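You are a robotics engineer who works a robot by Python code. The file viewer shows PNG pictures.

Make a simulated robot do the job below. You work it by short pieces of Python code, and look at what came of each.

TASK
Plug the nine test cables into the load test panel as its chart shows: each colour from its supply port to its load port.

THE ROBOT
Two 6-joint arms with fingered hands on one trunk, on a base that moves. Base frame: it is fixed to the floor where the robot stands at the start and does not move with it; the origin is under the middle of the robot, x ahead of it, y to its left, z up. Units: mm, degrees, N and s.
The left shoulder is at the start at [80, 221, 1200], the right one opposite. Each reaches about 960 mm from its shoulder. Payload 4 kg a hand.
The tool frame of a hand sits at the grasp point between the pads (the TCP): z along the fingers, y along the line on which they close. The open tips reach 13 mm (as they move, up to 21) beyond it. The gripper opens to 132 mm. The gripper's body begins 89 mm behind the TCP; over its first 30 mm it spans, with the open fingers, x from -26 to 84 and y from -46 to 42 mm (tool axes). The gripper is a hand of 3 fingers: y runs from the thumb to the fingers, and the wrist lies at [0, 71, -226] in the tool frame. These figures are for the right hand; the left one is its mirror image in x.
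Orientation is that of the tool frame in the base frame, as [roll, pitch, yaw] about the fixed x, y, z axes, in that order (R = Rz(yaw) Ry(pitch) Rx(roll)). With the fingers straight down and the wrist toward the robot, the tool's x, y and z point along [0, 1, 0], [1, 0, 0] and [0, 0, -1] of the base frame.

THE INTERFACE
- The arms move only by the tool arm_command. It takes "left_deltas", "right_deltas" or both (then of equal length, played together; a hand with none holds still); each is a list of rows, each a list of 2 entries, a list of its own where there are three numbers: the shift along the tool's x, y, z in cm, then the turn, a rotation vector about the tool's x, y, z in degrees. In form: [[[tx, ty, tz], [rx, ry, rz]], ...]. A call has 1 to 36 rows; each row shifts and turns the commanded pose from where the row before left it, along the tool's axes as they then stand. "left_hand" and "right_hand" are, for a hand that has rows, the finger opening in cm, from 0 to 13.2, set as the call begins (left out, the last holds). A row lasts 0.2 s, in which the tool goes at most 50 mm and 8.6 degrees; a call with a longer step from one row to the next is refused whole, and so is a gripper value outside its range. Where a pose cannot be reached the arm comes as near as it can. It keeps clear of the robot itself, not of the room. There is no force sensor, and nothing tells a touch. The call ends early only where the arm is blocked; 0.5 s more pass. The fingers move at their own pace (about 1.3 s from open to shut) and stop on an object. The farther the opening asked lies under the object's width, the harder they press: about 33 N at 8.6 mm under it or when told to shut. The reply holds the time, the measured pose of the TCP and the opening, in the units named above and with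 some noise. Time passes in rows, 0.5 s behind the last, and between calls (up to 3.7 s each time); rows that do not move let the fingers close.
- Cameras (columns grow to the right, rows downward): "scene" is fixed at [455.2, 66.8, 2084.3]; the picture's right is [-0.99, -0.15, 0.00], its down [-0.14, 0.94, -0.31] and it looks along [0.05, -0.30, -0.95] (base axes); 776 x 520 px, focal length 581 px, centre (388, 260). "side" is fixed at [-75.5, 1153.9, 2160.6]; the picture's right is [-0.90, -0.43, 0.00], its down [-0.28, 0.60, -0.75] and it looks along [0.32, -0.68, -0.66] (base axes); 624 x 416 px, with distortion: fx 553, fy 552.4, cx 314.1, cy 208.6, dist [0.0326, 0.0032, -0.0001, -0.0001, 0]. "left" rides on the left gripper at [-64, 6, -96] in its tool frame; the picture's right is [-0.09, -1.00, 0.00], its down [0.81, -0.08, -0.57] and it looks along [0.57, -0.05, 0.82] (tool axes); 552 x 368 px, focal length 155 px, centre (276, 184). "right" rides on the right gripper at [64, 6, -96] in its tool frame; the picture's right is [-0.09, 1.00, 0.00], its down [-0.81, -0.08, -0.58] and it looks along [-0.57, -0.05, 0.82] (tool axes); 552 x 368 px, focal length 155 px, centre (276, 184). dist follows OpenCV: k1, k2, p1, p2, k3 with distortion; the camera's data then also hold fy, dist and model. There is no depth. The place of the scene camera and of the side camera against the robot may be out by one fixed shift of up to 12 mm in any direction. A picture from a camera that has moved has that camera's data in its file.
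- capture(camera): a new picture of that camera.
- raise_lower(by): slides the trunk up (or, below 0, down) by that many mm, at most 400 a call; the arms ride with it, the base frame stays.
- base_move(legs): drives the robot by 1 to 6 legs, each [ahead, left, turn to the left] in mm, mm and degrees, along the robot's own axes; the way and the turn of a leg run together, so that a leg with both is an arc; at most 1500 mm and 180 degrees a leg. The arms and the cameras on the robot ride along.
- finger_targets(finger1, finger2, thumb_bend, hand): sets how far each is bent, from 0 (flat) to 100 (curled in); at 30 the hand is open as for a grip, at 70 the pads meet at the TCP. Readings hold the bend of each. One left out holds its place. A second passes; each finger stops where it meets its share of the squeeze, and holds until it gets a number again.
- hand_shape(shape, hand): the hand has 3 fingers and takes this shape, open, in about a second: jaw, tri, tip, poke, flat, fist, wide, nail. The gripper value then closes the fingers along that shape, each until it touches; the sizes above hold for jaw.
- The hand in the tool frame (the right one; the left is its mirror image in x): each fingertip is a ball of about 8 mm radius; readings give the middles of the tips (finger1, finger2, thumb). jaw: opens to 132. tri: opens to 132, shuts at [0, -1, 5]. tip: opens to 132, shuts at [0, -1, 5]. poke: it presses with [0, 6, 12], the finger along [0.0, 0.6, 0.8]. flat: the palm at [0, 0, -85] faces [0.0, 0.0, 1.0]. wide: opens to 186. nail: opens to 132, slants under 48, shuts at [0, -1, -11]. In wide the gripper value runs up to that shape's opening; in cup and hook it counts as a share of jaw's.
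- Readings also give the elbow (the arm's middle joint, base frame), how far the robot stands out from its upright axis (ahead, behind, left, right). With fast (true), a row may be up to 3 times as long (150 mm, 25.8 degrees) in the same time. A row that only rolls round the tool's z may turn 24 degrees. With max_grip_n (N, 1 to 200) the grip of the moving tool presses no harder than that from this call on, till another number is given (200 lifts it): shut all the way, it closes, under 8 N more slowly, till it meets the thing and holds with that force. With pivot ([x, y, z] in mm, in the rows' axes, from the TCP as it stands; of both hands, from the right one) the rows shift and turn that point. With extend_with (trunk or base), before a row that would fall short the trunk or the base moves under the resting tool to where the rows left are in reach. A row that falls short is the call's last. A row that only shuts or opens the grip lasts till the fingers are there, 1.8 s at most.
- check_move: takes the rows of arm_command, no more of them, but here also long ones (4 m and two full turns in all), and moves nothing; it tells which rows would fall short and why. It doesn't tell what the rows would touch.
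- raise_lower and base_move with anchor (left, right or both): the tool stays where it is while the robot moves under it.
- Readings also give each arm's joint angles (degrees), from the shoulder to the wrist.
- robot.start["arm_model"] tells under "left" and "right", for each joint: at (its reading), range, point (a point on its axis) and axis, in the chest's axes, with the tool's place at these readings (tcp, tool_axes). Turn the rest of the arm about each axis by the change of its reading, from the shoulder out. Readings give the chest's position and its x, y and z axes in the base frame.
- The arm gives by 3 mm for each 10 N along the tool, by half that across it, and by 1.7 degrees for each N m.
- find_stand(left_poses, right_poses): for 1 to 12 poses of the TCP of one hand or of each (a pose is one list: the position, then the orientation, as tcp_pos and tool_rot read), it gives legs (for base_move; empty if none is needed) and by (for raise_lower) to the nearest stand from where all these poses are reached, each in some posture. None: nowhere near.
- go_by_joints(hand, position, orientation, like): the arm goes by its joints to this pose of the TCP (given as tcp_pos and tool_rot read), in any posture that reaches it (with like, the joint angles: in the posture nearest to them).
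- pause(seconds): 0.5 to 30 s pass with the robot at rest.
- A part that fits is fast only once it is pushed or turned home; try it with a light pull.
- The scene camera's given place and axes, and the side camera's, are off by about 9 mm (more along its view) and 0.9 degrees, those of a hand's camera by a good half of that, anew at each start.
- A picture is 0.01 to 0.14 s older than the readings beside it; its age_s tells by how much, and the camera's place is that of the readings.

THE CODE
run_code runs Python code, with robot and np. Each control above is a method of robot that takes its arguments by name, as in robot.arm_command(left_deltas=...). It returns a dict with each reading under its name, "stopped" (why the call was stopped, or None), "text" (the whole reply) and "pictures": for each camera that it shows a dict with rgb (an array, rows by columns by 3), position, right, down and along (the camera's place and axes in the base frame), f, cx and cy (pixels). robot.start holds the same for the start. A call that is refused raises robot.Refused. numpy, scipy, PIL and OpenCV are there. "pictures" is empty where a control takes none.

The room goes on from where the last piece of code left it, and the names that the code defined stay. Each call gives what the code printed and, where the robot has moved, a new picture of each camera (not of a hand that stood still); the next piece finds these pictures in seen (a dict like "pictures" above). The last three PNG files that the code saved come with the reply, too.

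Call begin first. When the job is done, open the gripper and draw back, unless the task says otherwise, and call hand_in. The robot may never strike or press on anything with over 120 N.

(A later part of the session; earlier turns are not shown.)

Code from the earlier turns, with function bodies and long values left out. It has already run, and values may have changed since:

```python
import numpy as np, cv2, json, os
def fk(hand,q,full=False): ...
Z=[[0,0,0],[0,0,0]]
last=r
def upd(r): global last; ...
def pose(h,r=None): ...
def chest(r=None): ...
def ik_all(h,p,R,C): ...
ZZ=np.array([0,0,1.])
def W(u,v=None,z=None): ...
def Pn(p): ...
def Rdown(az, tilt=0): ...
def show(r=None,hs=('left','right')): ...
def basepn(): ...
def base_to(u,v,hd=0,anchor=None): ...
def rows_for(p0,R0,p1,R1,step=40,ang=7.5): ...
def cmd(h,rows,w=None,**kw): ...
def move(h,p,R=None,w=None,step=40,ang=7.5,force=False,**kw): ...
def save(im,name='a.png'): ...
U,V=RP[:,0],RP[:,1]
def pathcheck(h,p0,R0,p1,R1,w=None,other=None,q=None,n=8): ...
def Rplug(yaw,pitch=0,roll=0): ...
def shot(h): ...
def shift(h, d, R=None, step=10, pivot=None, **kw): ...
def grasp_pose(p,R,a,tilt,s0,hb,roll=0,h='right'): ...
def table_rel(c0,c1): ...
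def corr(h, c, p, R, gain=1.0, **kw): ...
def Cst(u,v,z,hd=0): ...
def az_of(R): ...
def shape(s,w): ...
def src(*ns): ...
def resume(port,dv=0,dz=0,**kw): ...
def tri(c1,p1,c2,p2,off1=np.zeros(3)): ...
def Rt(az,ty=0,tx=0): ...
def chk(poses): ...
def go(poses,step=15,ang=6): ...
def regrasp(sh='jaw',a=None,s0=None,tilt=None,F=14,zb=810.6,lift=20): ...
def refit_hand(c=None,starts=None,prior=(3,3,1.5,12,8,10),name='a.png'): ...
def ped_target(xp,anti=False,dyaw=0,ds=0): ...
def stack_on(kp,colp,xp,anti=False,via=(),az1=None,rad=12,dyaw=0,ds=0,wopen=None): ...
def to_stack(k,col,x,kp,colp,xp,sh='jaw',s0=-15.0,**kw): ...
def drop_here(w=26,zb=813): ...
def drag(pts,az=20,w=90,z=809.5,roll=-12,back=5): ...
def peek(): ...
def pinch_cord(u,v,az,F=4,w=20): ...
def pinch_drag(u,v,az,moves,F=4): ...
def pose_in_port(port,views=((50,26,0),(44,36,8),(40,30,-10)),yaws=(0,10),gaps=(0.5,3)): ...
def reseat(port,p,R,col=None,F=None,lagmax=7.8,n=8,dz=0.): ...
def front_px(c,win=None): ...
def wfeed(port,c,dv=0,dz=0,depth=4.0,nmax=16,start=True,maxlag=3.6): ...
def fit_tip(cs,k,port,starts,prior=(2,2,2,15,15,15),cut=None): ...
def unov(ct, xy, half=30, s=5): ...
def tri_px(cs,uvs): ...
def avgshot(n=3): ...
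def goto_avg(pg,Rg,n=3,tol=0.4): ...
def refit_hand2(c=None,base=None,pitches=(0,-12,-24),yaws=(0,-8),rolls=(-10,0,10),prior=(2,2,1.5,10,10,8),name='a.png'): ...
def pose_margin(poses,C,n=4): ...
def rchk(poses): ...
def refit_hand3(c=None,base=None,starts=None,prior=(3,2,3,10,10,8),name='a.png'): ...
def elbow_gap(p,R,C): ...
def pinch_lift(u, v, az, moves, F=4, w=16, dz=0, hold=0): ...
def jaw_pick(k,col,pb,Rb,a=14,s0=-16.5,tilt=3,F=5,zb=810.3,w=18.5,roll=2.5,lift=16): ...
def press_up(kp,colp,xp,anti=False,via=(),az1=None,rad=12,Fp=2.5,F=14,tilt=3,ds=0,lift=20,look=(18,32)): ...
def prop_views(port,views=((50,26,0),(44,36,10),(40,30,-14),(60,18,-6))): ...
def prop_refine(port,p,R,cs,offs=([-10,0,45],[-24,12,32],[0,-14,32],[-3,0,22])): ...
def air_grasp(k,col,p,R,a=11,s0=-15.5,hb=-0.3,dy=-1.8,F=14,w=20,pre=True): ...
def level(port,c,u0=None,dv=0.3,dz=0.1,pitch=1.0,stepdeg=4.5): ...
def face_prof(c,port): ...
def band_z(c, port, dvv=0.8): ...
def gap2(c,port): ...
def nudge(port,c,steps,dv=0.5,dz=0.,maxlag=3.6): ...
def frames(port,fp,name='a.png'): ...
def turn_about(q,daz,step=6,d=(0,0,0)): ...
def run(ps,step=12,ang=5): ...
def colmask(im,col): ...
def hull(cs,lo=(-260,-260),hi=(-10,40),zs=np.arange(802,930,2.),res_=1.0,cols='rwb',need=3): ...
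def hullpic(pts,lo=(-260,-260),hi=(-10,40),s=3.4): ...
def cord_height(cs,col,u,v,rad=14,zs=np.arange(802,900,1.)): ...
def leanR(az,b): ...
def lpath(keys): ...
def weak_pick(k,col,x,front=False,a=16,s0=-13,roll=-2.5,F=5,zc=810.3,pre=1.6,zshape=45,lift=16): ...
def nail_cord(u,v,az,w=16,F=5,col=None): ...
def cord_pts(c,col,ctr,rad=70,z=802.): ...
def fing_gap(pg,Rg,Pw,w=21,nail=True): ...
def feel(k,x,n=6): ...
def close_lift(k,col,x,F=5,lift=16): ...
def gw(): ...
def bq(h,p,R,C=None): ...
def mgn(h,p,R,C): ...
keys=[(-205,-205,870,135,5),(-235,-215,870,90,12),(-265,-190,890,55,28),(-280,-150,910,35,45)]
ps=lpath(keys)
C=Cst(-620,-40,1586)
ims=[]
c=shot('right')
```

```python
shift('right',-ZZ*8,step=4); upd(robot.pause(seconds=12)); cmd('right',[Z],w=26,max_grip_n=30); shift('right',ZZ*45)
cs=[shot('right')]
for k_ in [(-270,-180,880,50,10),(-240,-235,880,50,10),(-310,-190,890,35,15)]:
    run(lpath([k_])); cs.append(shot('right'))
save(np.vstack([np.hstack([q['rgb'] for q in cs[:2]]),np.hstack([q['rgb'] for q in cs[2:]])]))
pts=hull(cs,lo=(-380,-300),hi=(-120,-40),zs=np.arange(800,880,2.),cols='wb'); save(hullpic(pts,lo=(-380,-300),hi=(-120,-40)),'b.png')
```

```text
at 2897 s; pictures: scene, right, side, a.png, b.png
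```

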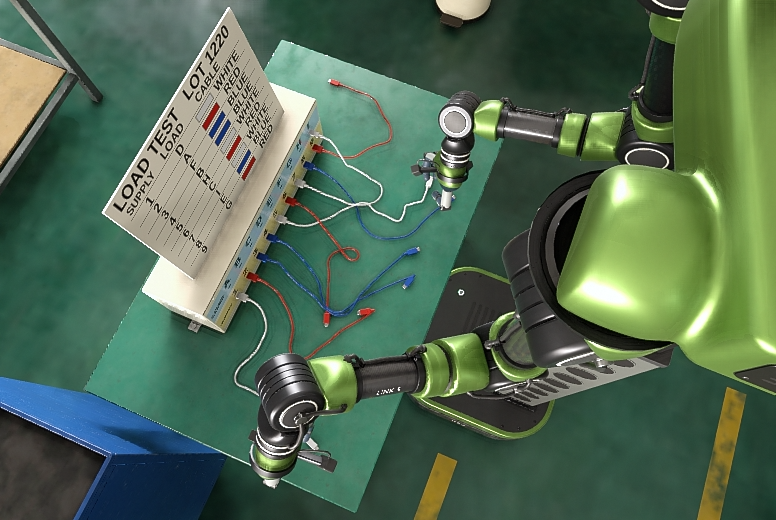

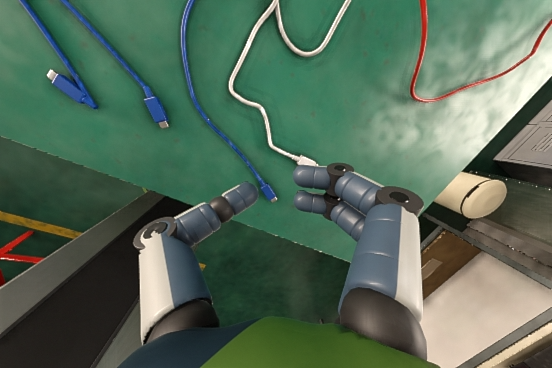

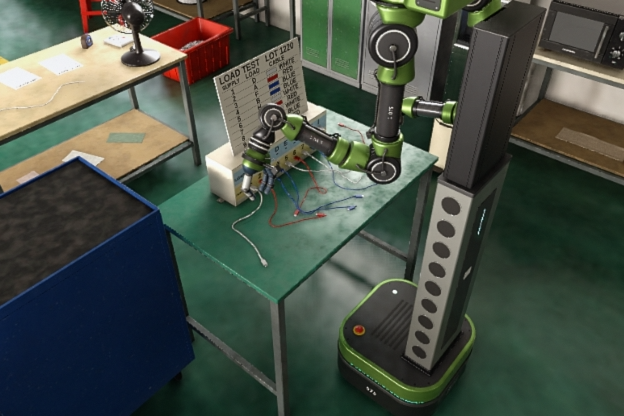

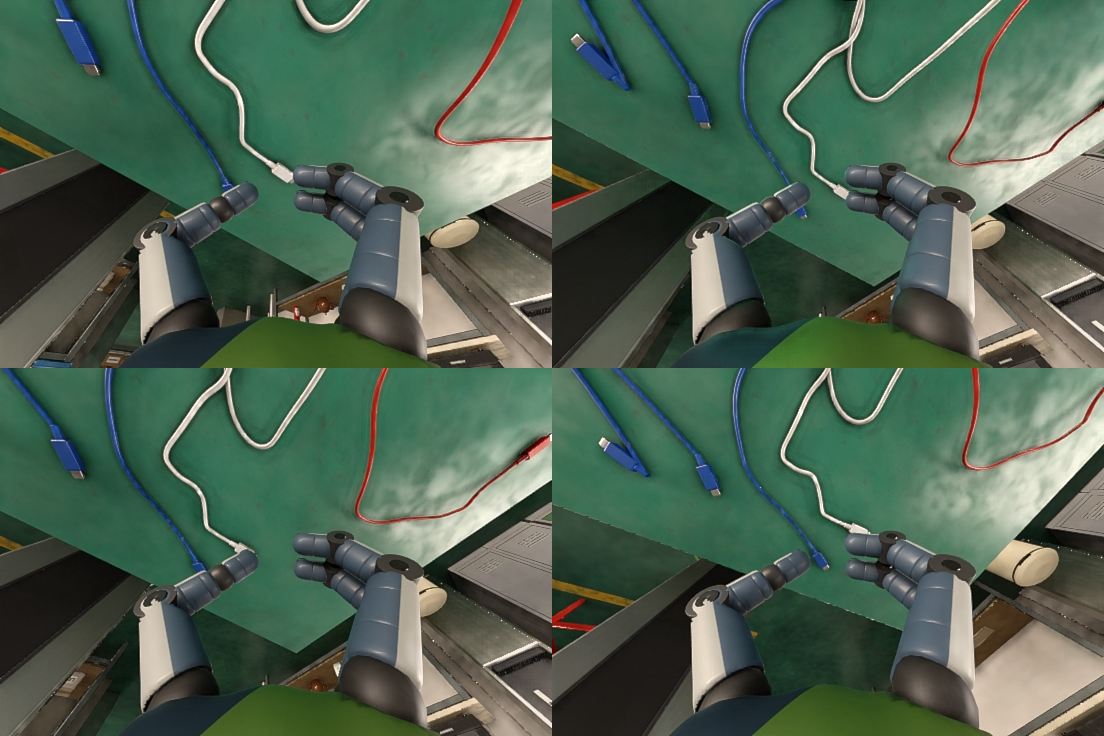

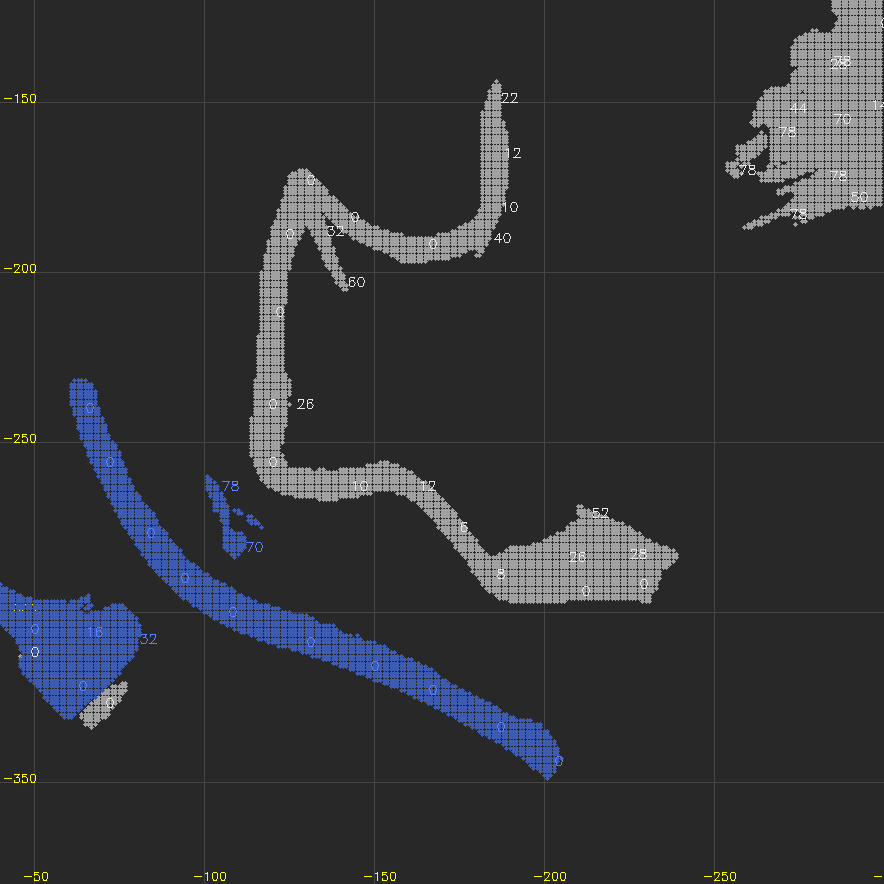

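```python
def chkh(h,poses,w=24):
    p0,R0=pose(h); q=None; out=dict(joint=999,table=999,panel=999,arm=999)
    for p,R in poses:
        o,q=pathcheck(h,p0,R0,p,R,q=q,w=w,n=5); p0,R0=p,R
        for k in out: out[k]=min(out[k],o[k])
    return out
def rowsh(h,ps,step,ang):
    p0,R0=pose(h); rows=[]
    for p,R in ps: rows+=rows_for(p0,R0,p,R,step,ang); p0,R0=p,R
    return rows
def runh(h,ps,step=20,ang=6,arm=8,w=None,table=-6,**kw):
    o=chkh(h,ps); assert o['joint']>=1 and o['panel']>=2 and o['arm']>=arm and o['table']>=table,o
    return cmd(h,rowsh(h,ps,step,ang),w,**kw)
def rchkh(h,ps): return robot.check_move(**{h+'_deltas':rowsh(h,ps,150,30)[:36]})['text'][:300]
def azL():
    q=last['left_joint angles']; az=az_of(pose('left')[1]); mid=basepn()[1]+q[0]+90+q[6]+10; return mid+(az-mid+180)%360-180
def lpathL(keys):
    ps=[]; p0,R0=pose('left'); k0=np.r_[Pn(p0),azL(),np.degrees(np.arcsin(np.clip(R0[:,2]@U,-1,1)))]
    for k in keys:
        k=np.array(k,float); n=max(1,int(np.ceil(abs(k[3]-k0[3])/20)))
        for s in np.arange(1,n+1)/n: kk=k0+(k-k0)*s; ps.append((W(kk[:3]),leanR(kk[3],kk[4])))
        k0=k
    return ps
print(azL(),last['left_shape'])
for st in ((-620,-32,1586),(-620,-90,1586),(-590,-120,1586),(-620,-90,1540)):
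    C=Cst(*st); print(st,[ (lambda t:(t[0],None if t[1] is None else t[1].round().tolist()))(mgn('left',W(-268,-165,z),Rdown(az),C)) for z,az in ((808,215),(950,160))], [mgn('right',*grasp_pose(W(-270,-150,900),Rplug(psi,-85),11,3,-15.5,0),C)[0] for psi in (170,185,200,215,230,245)])
```

```text
-1.0907363450405114 jaw
(-620, -32, 1586) [(-1, [-52.0, 7.0, 0.0, 56.0, 6.0, -24.0, 173.0]), (41, [-44.0, 5.0, 0.0, 84.0, 38.0, -74.0, 108.0])] [35, 29, 39, 21, 10, 3]
(-620, -90, 1586) [(12, [-46.0, -0.0, 0.0, 65.0, 14.0, -26.0, 160.0]), (36, [-38.0, -1.0, 0.0, 91.0, 39.0, -79.0, 104.0])] [34, 0, 40, 37, 21, 10]
(-590, -120, 1586) [(12, [-46.0, -7.0, 0.0, 72.0, 14.0, -27.0, 160.0]), (35, [-37.0, -7.0, 0.0, 98.0, 39.0, -80.0, 103.0])] [20, 30, 14, 41, 27, 14]
(-620, -90, 1540) [(8, [-46.0, -4.0, 0.0, 78.0, 11.0, -35.0, 164.0]), (30, [-38.0, -1.0, 0.0, 99.0, 38.0, -85.0, 109.0])] [23, 4, 34, 36, 18, 5]
at 2897 s; pictures: none, as the robot has not moved
```

```python
run(lpath([(-290,-300,950,35,40)]),step=25); shape('jaw',30); base_to(-620,-90); show()
for z1,le in ((1000,0),(950,10),(950,20),(1000,25)):
    ps=lpathL([(-280,330,1060,10,le/2),(-270,260,z1,50,le),(-260,180,z1,90,le),(-260,80,z1,140,le/2),(-262,-60,930,190,0),(-262,-160,900,215,0)])
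    print(z1,le,chkh('left',ps))
print(rchkh('left',ps))
```

```text
t 2903.0 stopped None base [147.9, -343.7, -14.8] chest [151.9, -336.9, 1586.3]
  left panel [-286.37  377.6  1116.  ] rot [-179.8, 0.4, -15.9] w 29.5 q [35.2, -7.4, 0.0, 126.4, -31.7, -92.3, -135.2]
  right panel [-296.1  -308.99  924.7 ] rot [161.9, -23.9, 24.3] w 28.6 q [18.1, -29.7, 0.0, 109.1, 31.4, -87.3, 24.2]
1000 0 {'joint': -24, 'table': 86, 'panel': 176, 'arm': 59}
950 10 {'joint': -8, 'table': 86, 'panel': 183, 'arm': 59}
950 20 {'joint': 0, 'table': 86, 'panel': 183, 'arm': 59}
1000 25 {'joint': -3, 'table': 86, 'panel': 183, 'arm': 59}
left hand would fall short: row 6, 7, 8 (row 6: joint 5 at its end (1 is at the shoulder); short by 21.0 mm and 11.0 degrees; another posture of the arm reaches the last pose; with extend_with the robot looks for a place from which the rows are in reach)
left fingertips at the last pose, as now bent
at 2903 s; pictures: scene, right, left, side
```

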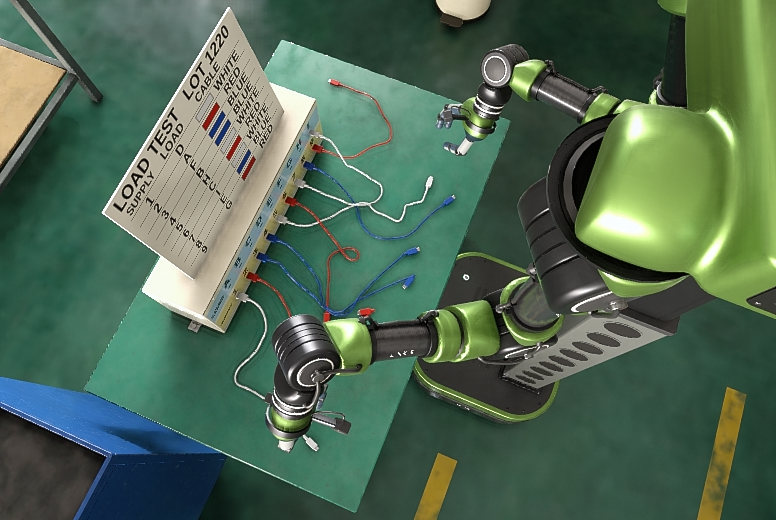

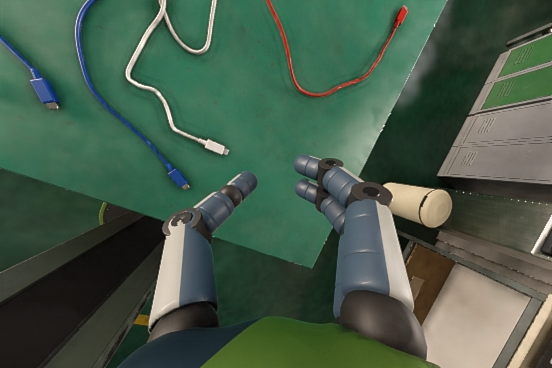

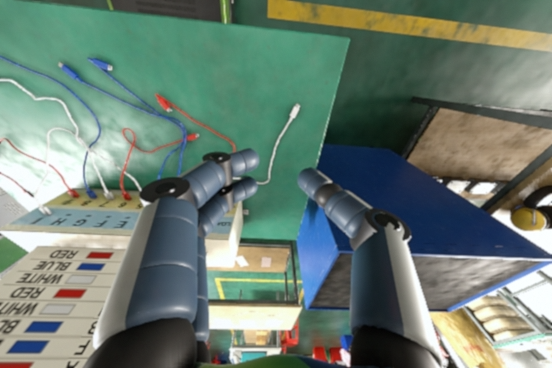

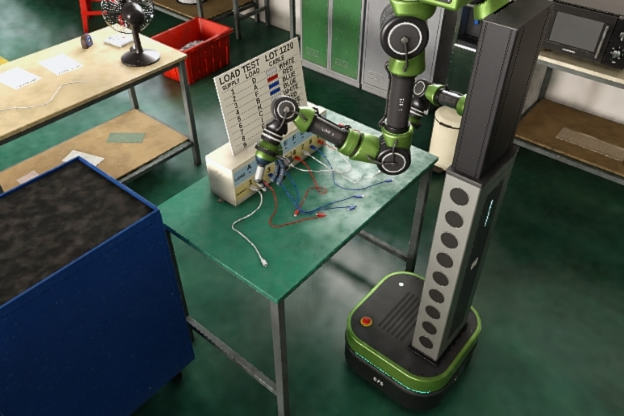

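```python
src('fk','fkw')
def fkp(h,q):
    T=chest()@fk(h,q,True)[0]; return T[:3,3],T[:3,:3]
def jpath(h,p,R,like=None,q0=None,deg=12):
    qn=np.array(last[h+'_joint angles']) if q0 is None else q0; o=[q for m,q in ik_all(h,p,R,chest()) if m>0.5 and q[5]<0]
    assert o,'no ik'; qt=min(o,key=lambda q:np.abs(q-(qn if like is None else like)).sum()); n=max(2,int(np.abs(qt-qn).max()/deg))
    pa,Ra=fkp(h,qn); pb,Rb=fkp(h,qt); p0,R0=pose(h) if q0 is None else (pa,Ra); ps=[]
    for s in np.arange(1,n+1)/n:
        pp,RR=fkp(h,qn+(qt-qn)*s); ps.append((pp+(p0-pa)*(1-s)+(p-pb)*s,RR) if s<1 else (p,R))
    return ps,qt
ps,qt=jpath('left',W(-262,60,960),Rdown(180)); print(qt,chkh('left',ps)); print([Pn(p).round().tolist() for p,R in ps[::3]]); print(rchkh('left',ps))
for psi,pv,pu in ((200,-150,-270),(215,-150,-270),(230,-150,-270),(215,-100,-240),(200,-100,-240)):
    pg,Rg=grasp_pose(W(pu,pv,900),Rplug(psi,-85),11,3,-15.5,0); pg=pg-Rg[:,2]*30
    try:
        pr,qr=jpath('right',pg,Rg); print(psi,pu,pv,qr.round(),chkh('right',pr),rchkh('right',pr)[:200].split('\n')[0])
    except AssertionError as e: print(psi,e)
```

```text
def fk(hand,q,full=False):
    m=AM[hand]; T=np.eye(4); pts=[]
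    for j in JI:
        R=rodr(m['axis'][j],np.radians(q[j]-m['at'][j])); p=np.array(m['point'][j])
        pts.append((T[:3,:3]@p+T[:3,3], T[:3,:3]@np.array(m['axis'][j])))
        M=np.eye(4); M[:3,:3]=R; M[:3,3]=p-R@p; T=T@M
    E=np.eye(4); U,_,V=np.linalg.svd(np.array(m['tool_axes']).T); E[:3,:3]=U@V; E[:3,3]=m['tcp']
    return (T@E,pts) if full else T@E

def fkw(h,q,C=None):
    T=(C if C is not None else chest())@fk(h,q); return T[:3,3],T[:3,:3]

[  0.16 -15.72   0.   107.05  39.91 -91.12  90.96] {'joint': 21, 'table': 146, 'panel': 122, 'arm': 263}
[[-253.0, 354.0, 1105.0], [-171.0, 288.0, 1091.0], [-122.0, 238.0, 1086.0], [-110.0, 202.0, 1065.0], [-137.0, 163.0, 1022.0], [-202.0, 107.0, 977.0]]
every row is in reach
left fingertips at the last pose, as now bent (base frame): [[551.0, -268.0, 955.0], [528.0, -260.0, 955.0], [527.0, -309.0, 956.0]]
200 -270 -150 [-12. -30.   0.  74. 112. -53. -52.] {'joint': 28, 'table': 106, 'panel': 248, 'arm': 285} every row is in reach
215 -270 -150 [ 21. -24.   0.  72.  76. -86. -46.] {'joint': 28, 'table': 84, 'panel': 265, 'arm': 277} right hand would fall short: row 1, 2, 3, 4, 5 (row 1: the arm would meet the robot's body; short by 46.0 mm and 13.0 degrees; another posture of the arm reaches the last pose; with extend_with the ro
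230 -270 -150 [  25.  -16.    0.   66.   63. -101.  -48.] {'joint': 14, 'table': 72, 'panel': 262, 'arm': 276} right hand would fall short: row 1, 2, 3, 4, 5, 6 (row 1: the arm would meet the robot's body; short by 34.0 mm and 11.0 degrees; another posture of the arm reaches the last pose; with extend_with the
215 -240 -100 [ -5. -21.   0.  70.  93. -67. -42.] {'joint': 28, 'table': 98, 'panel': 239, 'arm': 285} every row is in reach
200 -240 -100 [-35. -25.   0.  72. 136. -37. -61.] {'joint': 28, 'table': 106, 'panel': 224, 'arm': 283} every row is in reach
at 2903 s; pictures: scene, side
```

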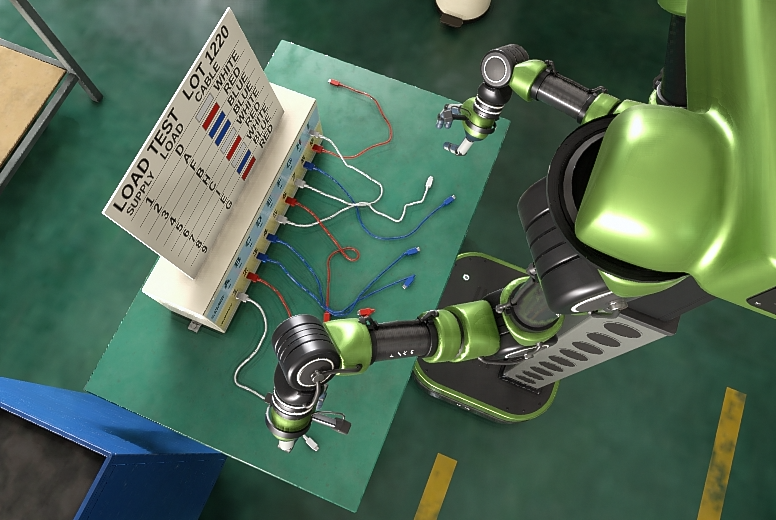

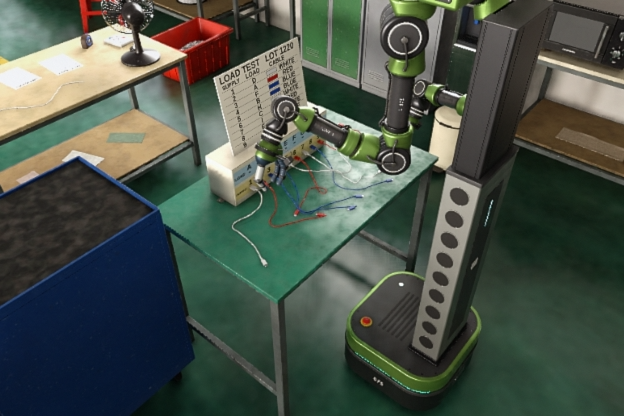

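```python
runh('left',ps,step=35,ang=7.5); print(azL()); csL=[]
for k_ in [(-255,-90,900,200,0),(-245,-180,880,212,0),(-290,-140,870,212,0),(-268,-165,850,214,0)]:
    runh('left',lpathL([k_]),step=25); csL.append(shot('left'))
show()
save(np.vstack([np.hstack([q['rgb'] for q in csL[:2]]),np.hstack([q['rgb'] for q in csL[2:]])]))
for u_,v_ in ((-261,-140),(-270,-167),(-280,-177),(-290,-192),(-225,-120)): print(u_,v_,cord_height(csL,'w',u_,v_,rad=10,zs=np.arange(790,840,1.)))
for u_,v_ in ((-300,-105),(-315,-150),(-332,-185)): print('b',u_,v_,cord_height(csL,'b',u_,v_,rad=12,zs=np.arange(790,840,1.)))
```

```text
180.10926365495953
t 2916.6 stopped None base [148.0, -343.6, -14.8] chest [149.7, -339.9, 1586.9]
  left panel [-268.23 -164.78  849.6 ] rot [180.0, 0.2, -160.8] w 29.5 q [-45.5, -4.1, 0.0, 77.6, 11.4, -34.4, 162.5]
  right panel [-296.43 -311.25  925.3 ] rot [162.0, -24.0, 24.3] w 28.6 q [18.1, -29.7, 0.0, 109.1, 31.3, -87.3, 24.2]
-261 -140 (array([-262.3, -140. ,  812. ]), 92, 1.03)
-270 -167 (array([-270. , -167.6,  807. ]), 44, 1.02)
-280 -177 (array([-277.6, -176.5,  795. ]), 42, 0.97)
-290 -192 (array([-289.6, -184.2,  799. ]), 16, 0.91)
-225 -120 (array([-224.8, -117.7,  801. ]), 176, 1.05)
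b -300 -105 (array([-300. , -104.2,  801. ]), 61, 0.94)
b -315 -150 (array([-312.6, -161.2,  839. ]), 173, 0.21)
b -332 -185 (array([-330.1, -192.4,  823. ]), 61, 1.02)
at 2917 s; pictures: scene, left, side, a.png
```

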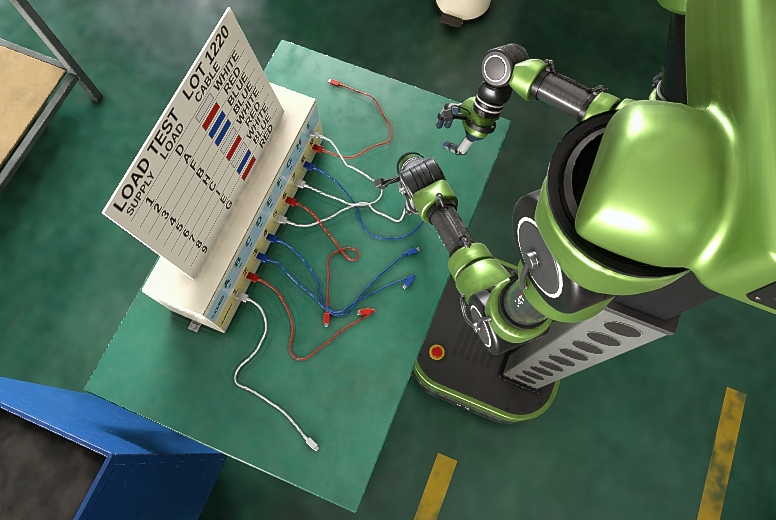

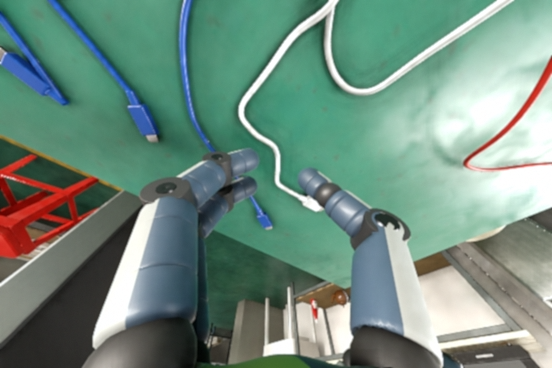

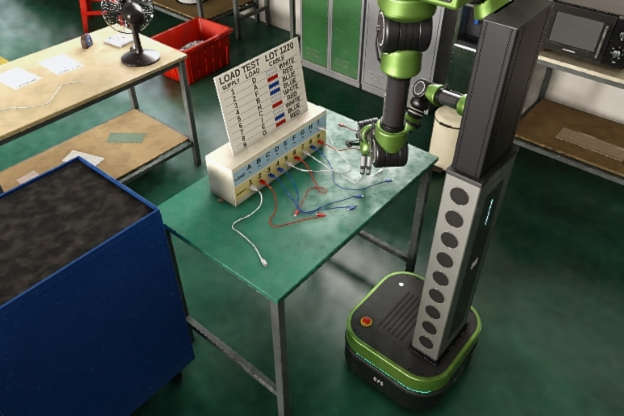

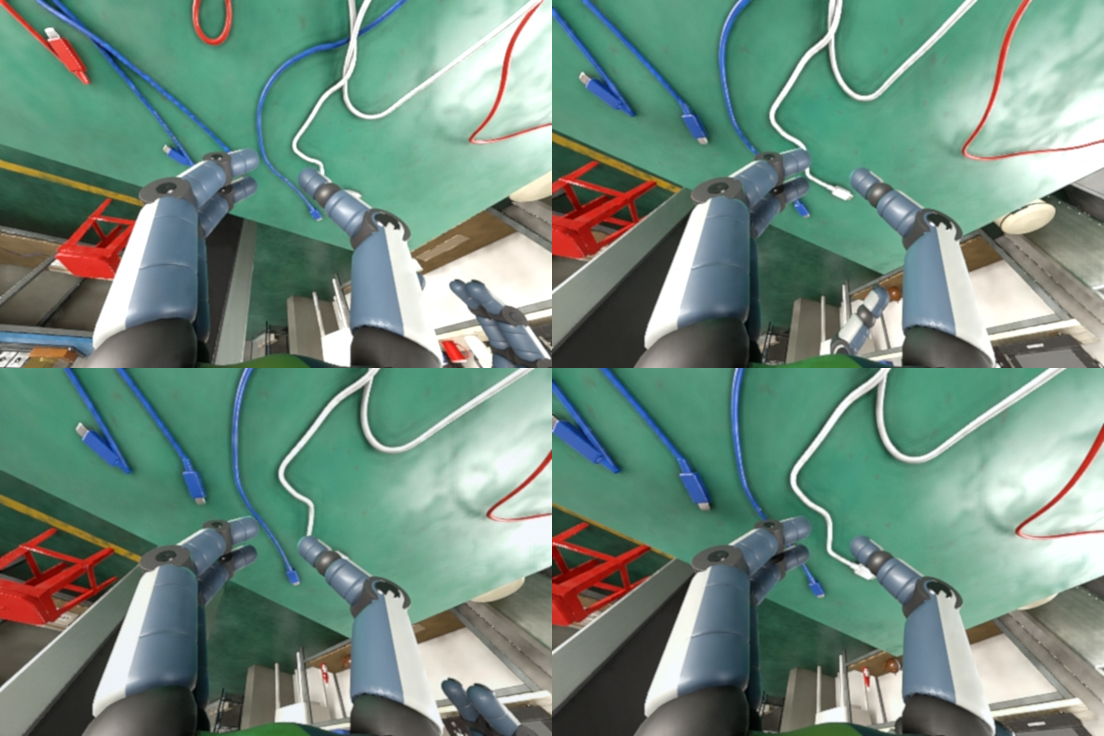

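```python
def shapeL(s,w):
    if last['left_shape']!=s: upd(robot.hand_shape(shape=s,hand='left'))
    cmd('left',[Z],w=w,max_grip_n=30)
def gwL(): return last['left_grip_width']
shift('left',ZZ*25); shapeL('nail',24); R=Rdown(216); move('left',W(-269,-166.5,818),R,step=12); c0=shot('left')
corr('left',c0,W(-269,-166.5,803),R,w=17); c1=table_rel(c0,shot('left')); print(Pn(c1['tp']),np.array(last['left_fingertips']))
ca=c1
for i in range(7):
    shift('left',-ZZ*1.2); c=shot('left'); c2=table_rel(c0,c); print(Pn(c['tp']).round(1),Pn(c2['tp']).round(1))
    if Pn(c['tp'])[2]<796 : break
    if i>1 and Pn(c1['tp'])[2]-Pn(c2['tp'])[2]<0.35: break
    c1=c2
save(np.hstack([cv2.resize(q['rgb'][110:250,200:350],None,fx=3.5,fy=3.5,interpolation=cv2.INTER_CUBIC) for q in (ca,c)]))
```

```text
[-269.47 -166.33  803.08] [[-12.6  16.9 -10.3]
 [ 12.6  17.4 -10.4]
 [ -0.3 -18.3 -11.7]]
[-269.9 -166.8  802.4] [-269.5 -166.9  801.7]
[-270.  -167.2  800.7] [-269.5 -167.2  800.3]
[-269.9 -166.3  798.6] [-269.3 -166.4  798.9]
[-269.4 -167.2  798.9] [-269.3 -166.   798. ]
[-269.3 -167.4  798.6] [-269.1 -166.2  797.7]
at 2928 s; pictures: scene, left, side, a.png
```

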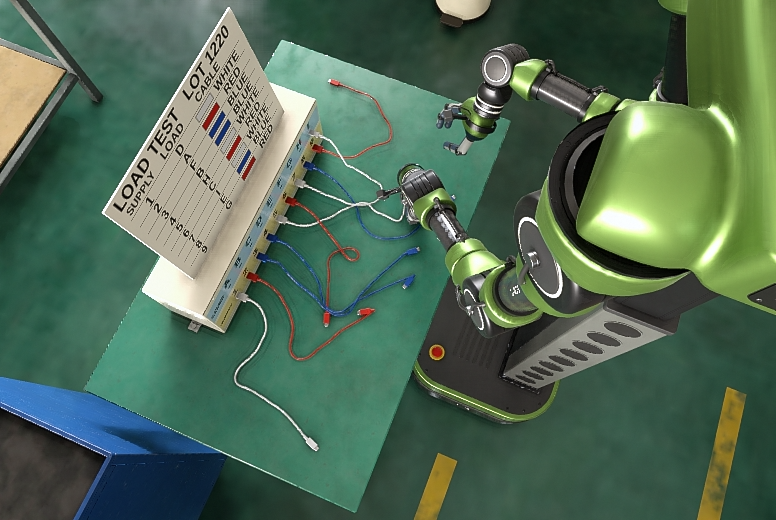

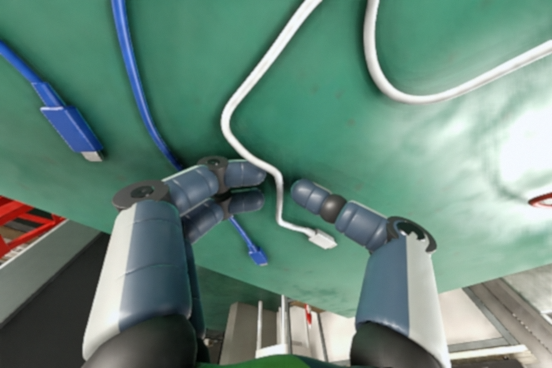

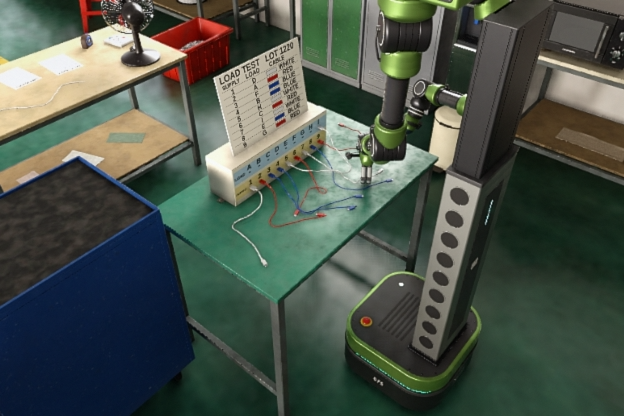

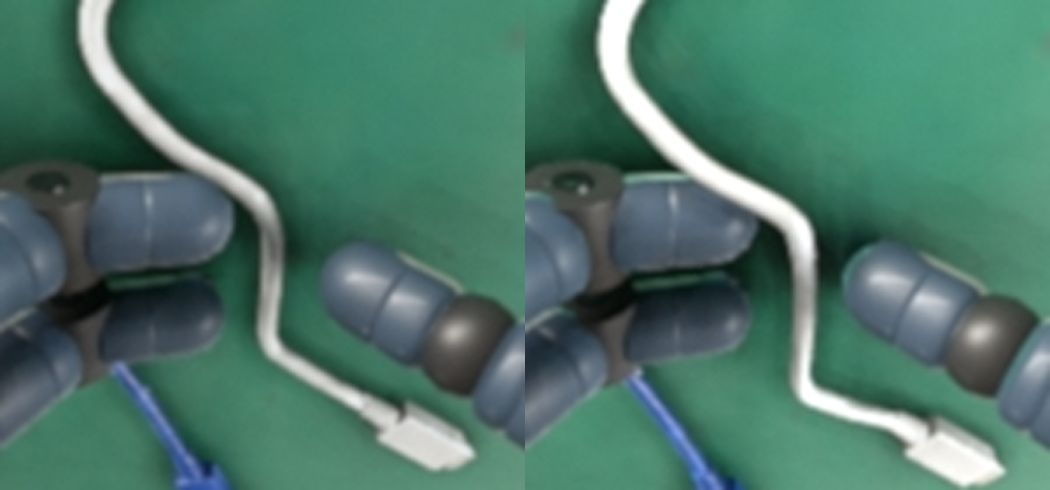

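```python
shift('left',ZZ*1.0); cmd('left',[Z],w=0,max_grip_n=5); ca=shot('left'); print(gwL(),np.array(last['left_fingertips']))
shift('left',ZZ*35+U*6,step=8); c=shot('left'); print(gwL())
save(np.hstack([cv2.resize(q['rgb'][110:250,200:350],None,fx=3.5,fy=3.5,interpolation=cv2.INTER_CUBIC) for q in (ca,c)]))
cr=shot('right'); save(cv2.resize(cr['rgb'][20:200,100:340],None,fx=4,fy=4,interpolation=cv2.INTER_CUBIC),'b.png')
```

```text
0.0 [[-12.3   5.3  -9.4]
 [ 11.1   4.1 -10.3]
 [  0.4  -9.5 -11.5]]
0.0
at 2932 s; pictures: scene, left, side, a.png, b.png
```

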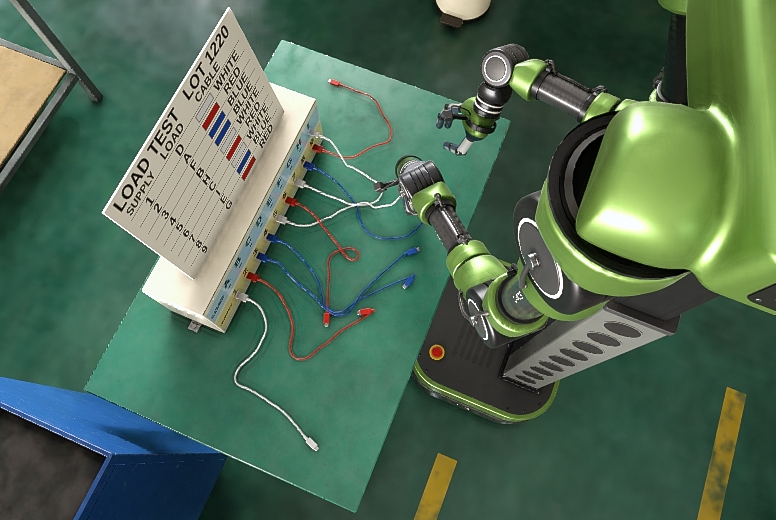

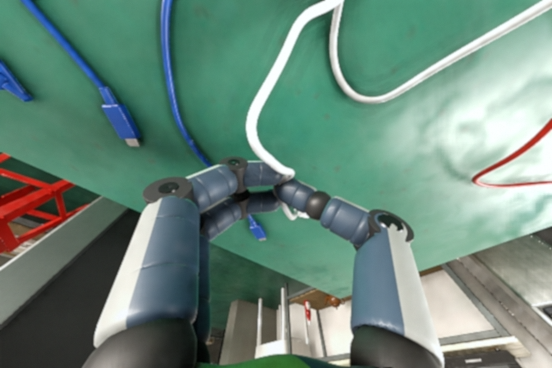

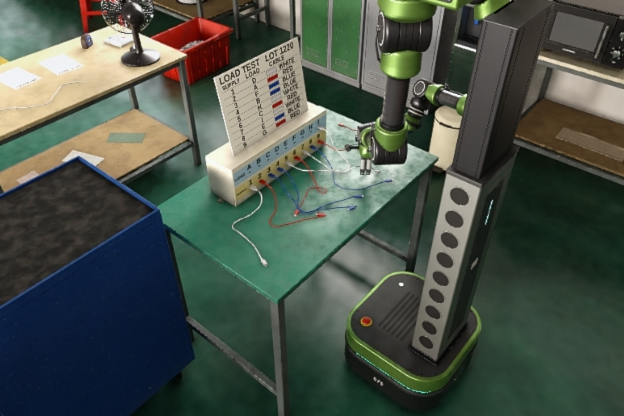

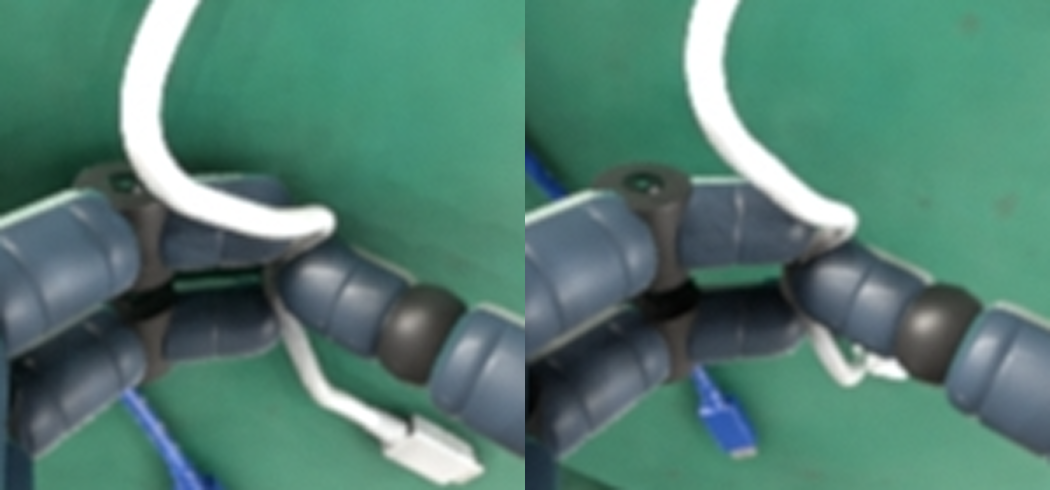

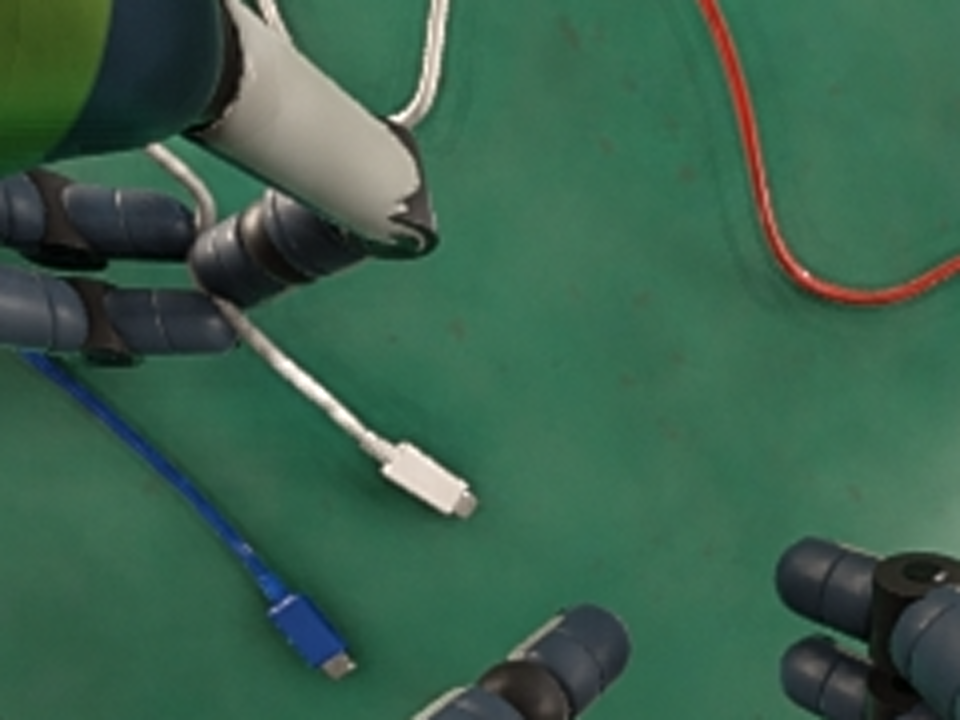

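```python
runh('left',lpathL([(-258,-160,880,205,0),(-245,-140,935,185,0)]),step=12); upd(robot.pause(seconds=2)); print(gwL()); show()
cr=shot('right'); save(cv2.resize(cr['rgb'],None,fx=2,fy=2,interpolation=cv2.INTER_CUBIC),'b.png')
```

```text
0.0
t 2936.3 stopped None base [148.0, -343.6, -14.8] chest [150.8, -340.1, 1586.5]
  left panel [-244.46 -141.22  935.  ] rot [-179.9, 0.2, 170.2] w 0.0 q [-34.3, -4.7, 0.0, 93.1, 33.4, -64.3, 121.1]
  right panel [-296.36 -311.13  925.3 ] rot [162.0, -24.0, 24.3] w 28.6 q [18.1, -29.7, 0.0, 109.1, 31.3, -87.3, 24.2]
at 2936 s; pictures: scene, left, side, b.png
```

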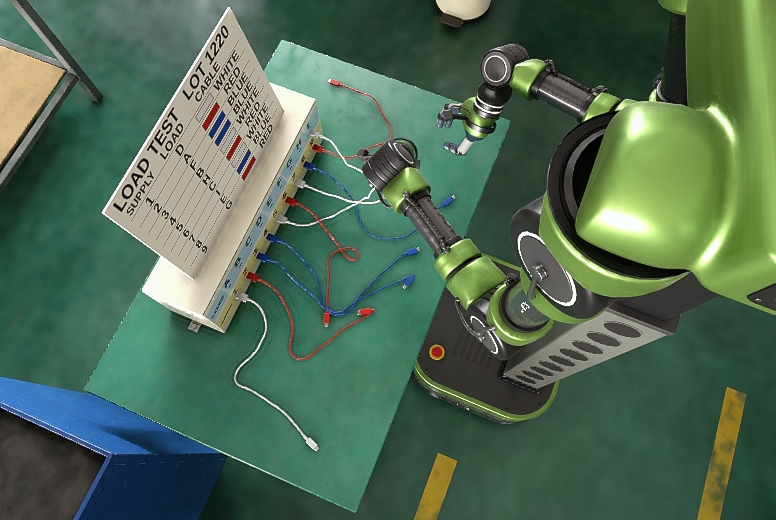

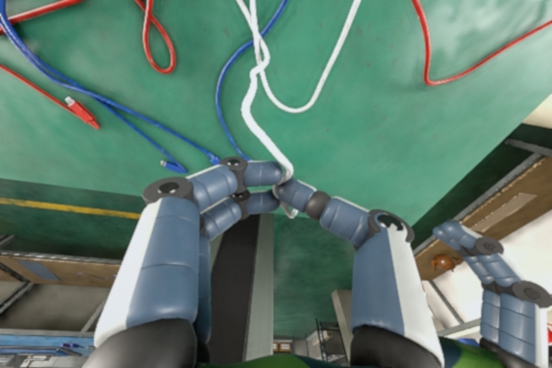

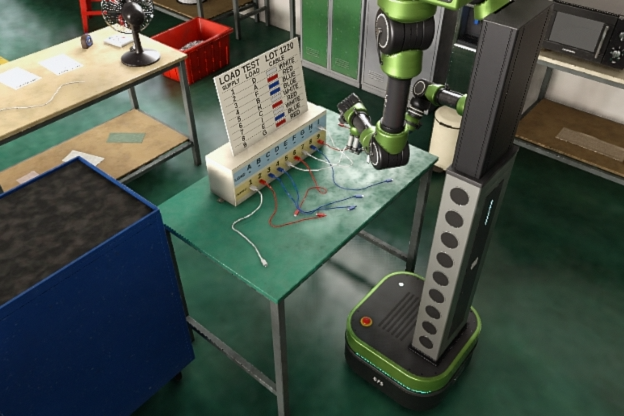

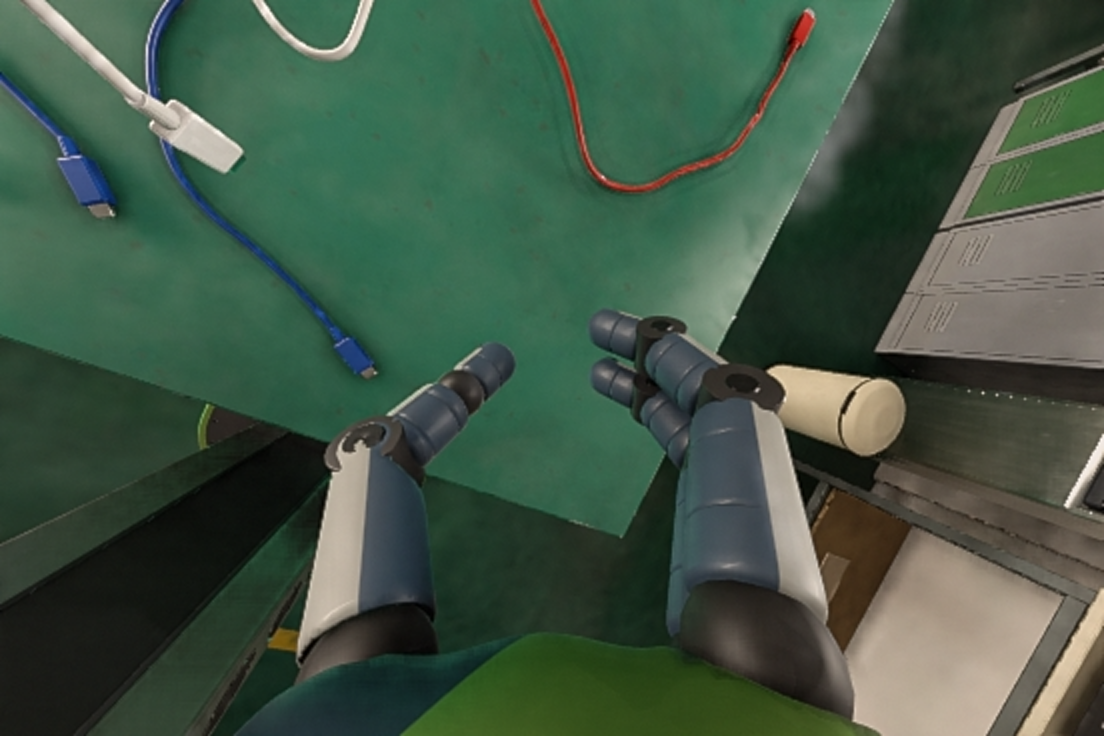

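```python
crs=[cr]
tg=W(-268,-160,885)
def vpose(tg,psi,th,dist,dy=0,dx=0):
    pg,Rg=grasp_pose(tg+Rplug(psi,-th)@[12,0,0],Rplug(psi,-th),11,3,-15.5,0); return pg+Rg@[dx,dy,-dist],Rg
for psi,th,dist in ((205,75,55),(195,75,55),(215,75,55),(205,60,55),(225,60,45)):
    pg,Rg=vpose(tg,psi,th,dist)
    try:
        pr,qr=jpath('right',pg,Rg); print(psi,th,Pn(pg).round(),qr.round(),chkh('right',pr),rchkh('right',pr)[:150].split('\n')[0])
    except AssertionError as e: print(psi,e)
```

```text
205 75 [-318. -181.  912.] [ 17. -32.   0.  81.  78. -72. -35.] {'joint': 28, 'table': 90, 'panel': 268, 'arm': 43} right hand would fall short: row 1, 2, 3, 4 (row 1: the arm would meet the robot's body; short by 54.0 mm and 14.0 degrees; another posture of the arm
195 75 [-321. -172.  912.] [-29. -35.   0.  81. 124. -33. -46.] {'joint': 28, 'table': 94, 'panel': 242, 'arm': -12} every row is in reach
215 75 [-314. -189.  912.] [ 29. -27.   0.  79.  64. -89. -37.] {'joint': 26, 'table': 80, 'panel': 273, 'arm': 45} right hand would fall short: row 1, 2, 3, 4, 5 (row 1: the arm would meet the robot's body; short by 36.0 mm and 10.0 degrees; no clear posture reache
205 60 [-310. -177.  925.] [  2. -35.   0.  96.  67. -63.  -4.] {'joint': 29, 'table': 106, 'panel': 264, 'arm': 33} every row is in reach
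225 60 [-296. -184.  920.] [ 16. -25.   0.  90.  54. -92. -15.] {'joint': 23, 'table': 94, 'panel': 261, 'arm': 22} every row is in reach
at 2936 s; pictures: scene, side
```

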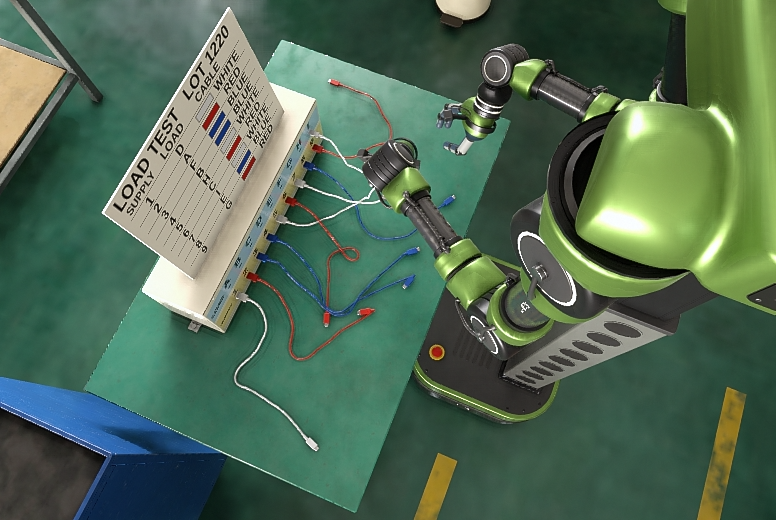

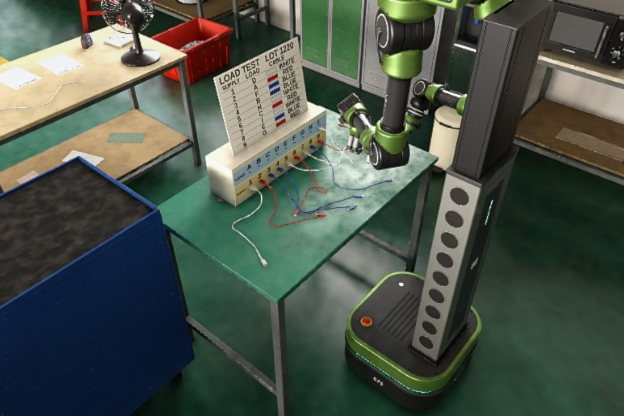

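```python
for st in ((-620,-90),(-680,-90),(-720,-90),(-700,-50),(-700,-130)):
    C=Cst(*st,1586); s=''
    for psi,th in ((190,85),(205,85),(220,85),(235,85),(205,55),(235,55)):
        pg,Rg=vpose(tg,psi,th,20); m,q=mgn('right',pg,Rg,C); s+=' | %d/%d: %d q0 %d q1 %d q5 %d'%(psi,th,m,q[0],q[1],q[5]) if q is not None else ' | none'
    print(st,mgn('left',*pose('left'),C)[0],s)
```

```text
(-620, -90) 51  | 190/85: -5 q0 -43 q1 -25 q5 -37 | 205/85: 43 q0 9 q1 -23 q5 -70 | 220/85: 25 q0 23 q1 -16 q5 -90 | 235/85: 14 q0 24 q1 -7 q5 -100 | 205/55: 36 q0 -5 q1 -29 q5 -59 | 235/55: 19 q0 9 q1 -17 q5 -96
(-680, -90) 49  | 190/85: 28 q0 -22 q1 -19 q5 -41 | 205/85: 48 q0 5 q1 -16 q5 -67 | 220/85: 29 q0 16 q1 -8 q5 -85 | 235/85: 18 q0 19 q1 1 q5 -97 | 205/55: 44 q0 -3 q1 -22 q5 -62 | 235/55: 19 q0 7 q1 -9 q5 -95
(-720, -90) 49  | 190/85: 36 q0 -16 q1 -15 q5 -43 | 205/85: 49 q0 4 q1 -11 q5 -66 | 220/85: 31 q0 14 q1 -2 q5 -83 | 235/85: 21 q0 16 q1 10 q5 -94 | 205/55: 50 q0 -3 q1 -16 q5 -63 | 235/55: 20 q0 6 q1 -3 q5 -95
(-700, -50) 52  | 190/85: 48 q0 -1 q1 -18 q5 -53 | 205/85: 39 q0 18 q1 -12 q5 -76 | 220/85: 24 q0 24 q1 -3 q5 -91 | 235/85: 16 q0 25 q1 8 q5 -99 | 205/55: 43 q0 7 q1 -19 q5 -71 | 235/55: 14 q0 14 q1 -5 q5 -100
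(-700, -130) 45  | 190/85: 13 q0 -33 q1 -15 q5 -35 | 205/85: 52 q0 -9 q1 -13 q5 -56 | 220/85: 38 q0 4 q1 -6 q5 -77 | 235/85: 24 q0 10 q1 3 q5 -90 | 205/55: 48 q0 -13 q1 -18 q5 -54 | 235/55: 25 q0 0 q1 -6 q5 -90
at 2936 s; pictures: none, as the robot has not moved
```

```python
base_to(-710,-80,anchor='left'); show()
pg,Rg=vpose(tg,212,68,55); pr,qr=jpath('right',pg,Rg); print(chkh('right',pr),rchkh('right',pr)[:150].split('\n')[0])
runh('right',pr,step=25); crs=[shot('right')]
for dy,dx in ((25,0),(-25,-12)):
    runh('right',[vpose(tg,212,68,50,dy,dx)]); crs.append(shot('right'))
save(np.hstack([cv2.resize(q['rgb'][0:260,150:410],None,fx=1.6,fy=1.6,interpolation=cv2.INTER_CUBIC) for q in crs])); show()
```

```text
t 2938.9 stopped None base [66.3, -305.5, -14.8] chest [67.3, -301.4, 1586.4]
  left panel [-244.   -141.82  934.4 ] rot [180.0, -0.1, 170.2] w 0.0 q [-29.3, 8.9, 0.0, 77.4, 35.6, -65.6, 115.4]
  right panel [-386.18 -294.54  924.6 ] rot [162.1, -23.9, 24.3] w 28.6 q [18.1, -29.7, 0.0, 109.1, 31.4, -87.3, 24.2]
{'joint': 28, 'table': 93, 'panel': 284, 'arm': 40} every row is in reach
t 2944.6 stopped None base [66.3, -305.4, -14.8] chest [66.9, -301.1, 1586.4]
  left panel [-245.44 -141.06  935.1 ] rot [180.0, 0.0, 170.2] w 0.0 q [-29.3, 8.9, 0.0, 77.5, 35.6, -65.6, 115.4]
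  right panel [-324.35 -165.34  900.5 ] rot [157.3, -63.0, 42.4] w 28.6 q [10.7, -20.2, 0.0, 78.5, 69.0, -74.9, -19.8]
at 2945 s; pictures: scene, right, side, a.png
```

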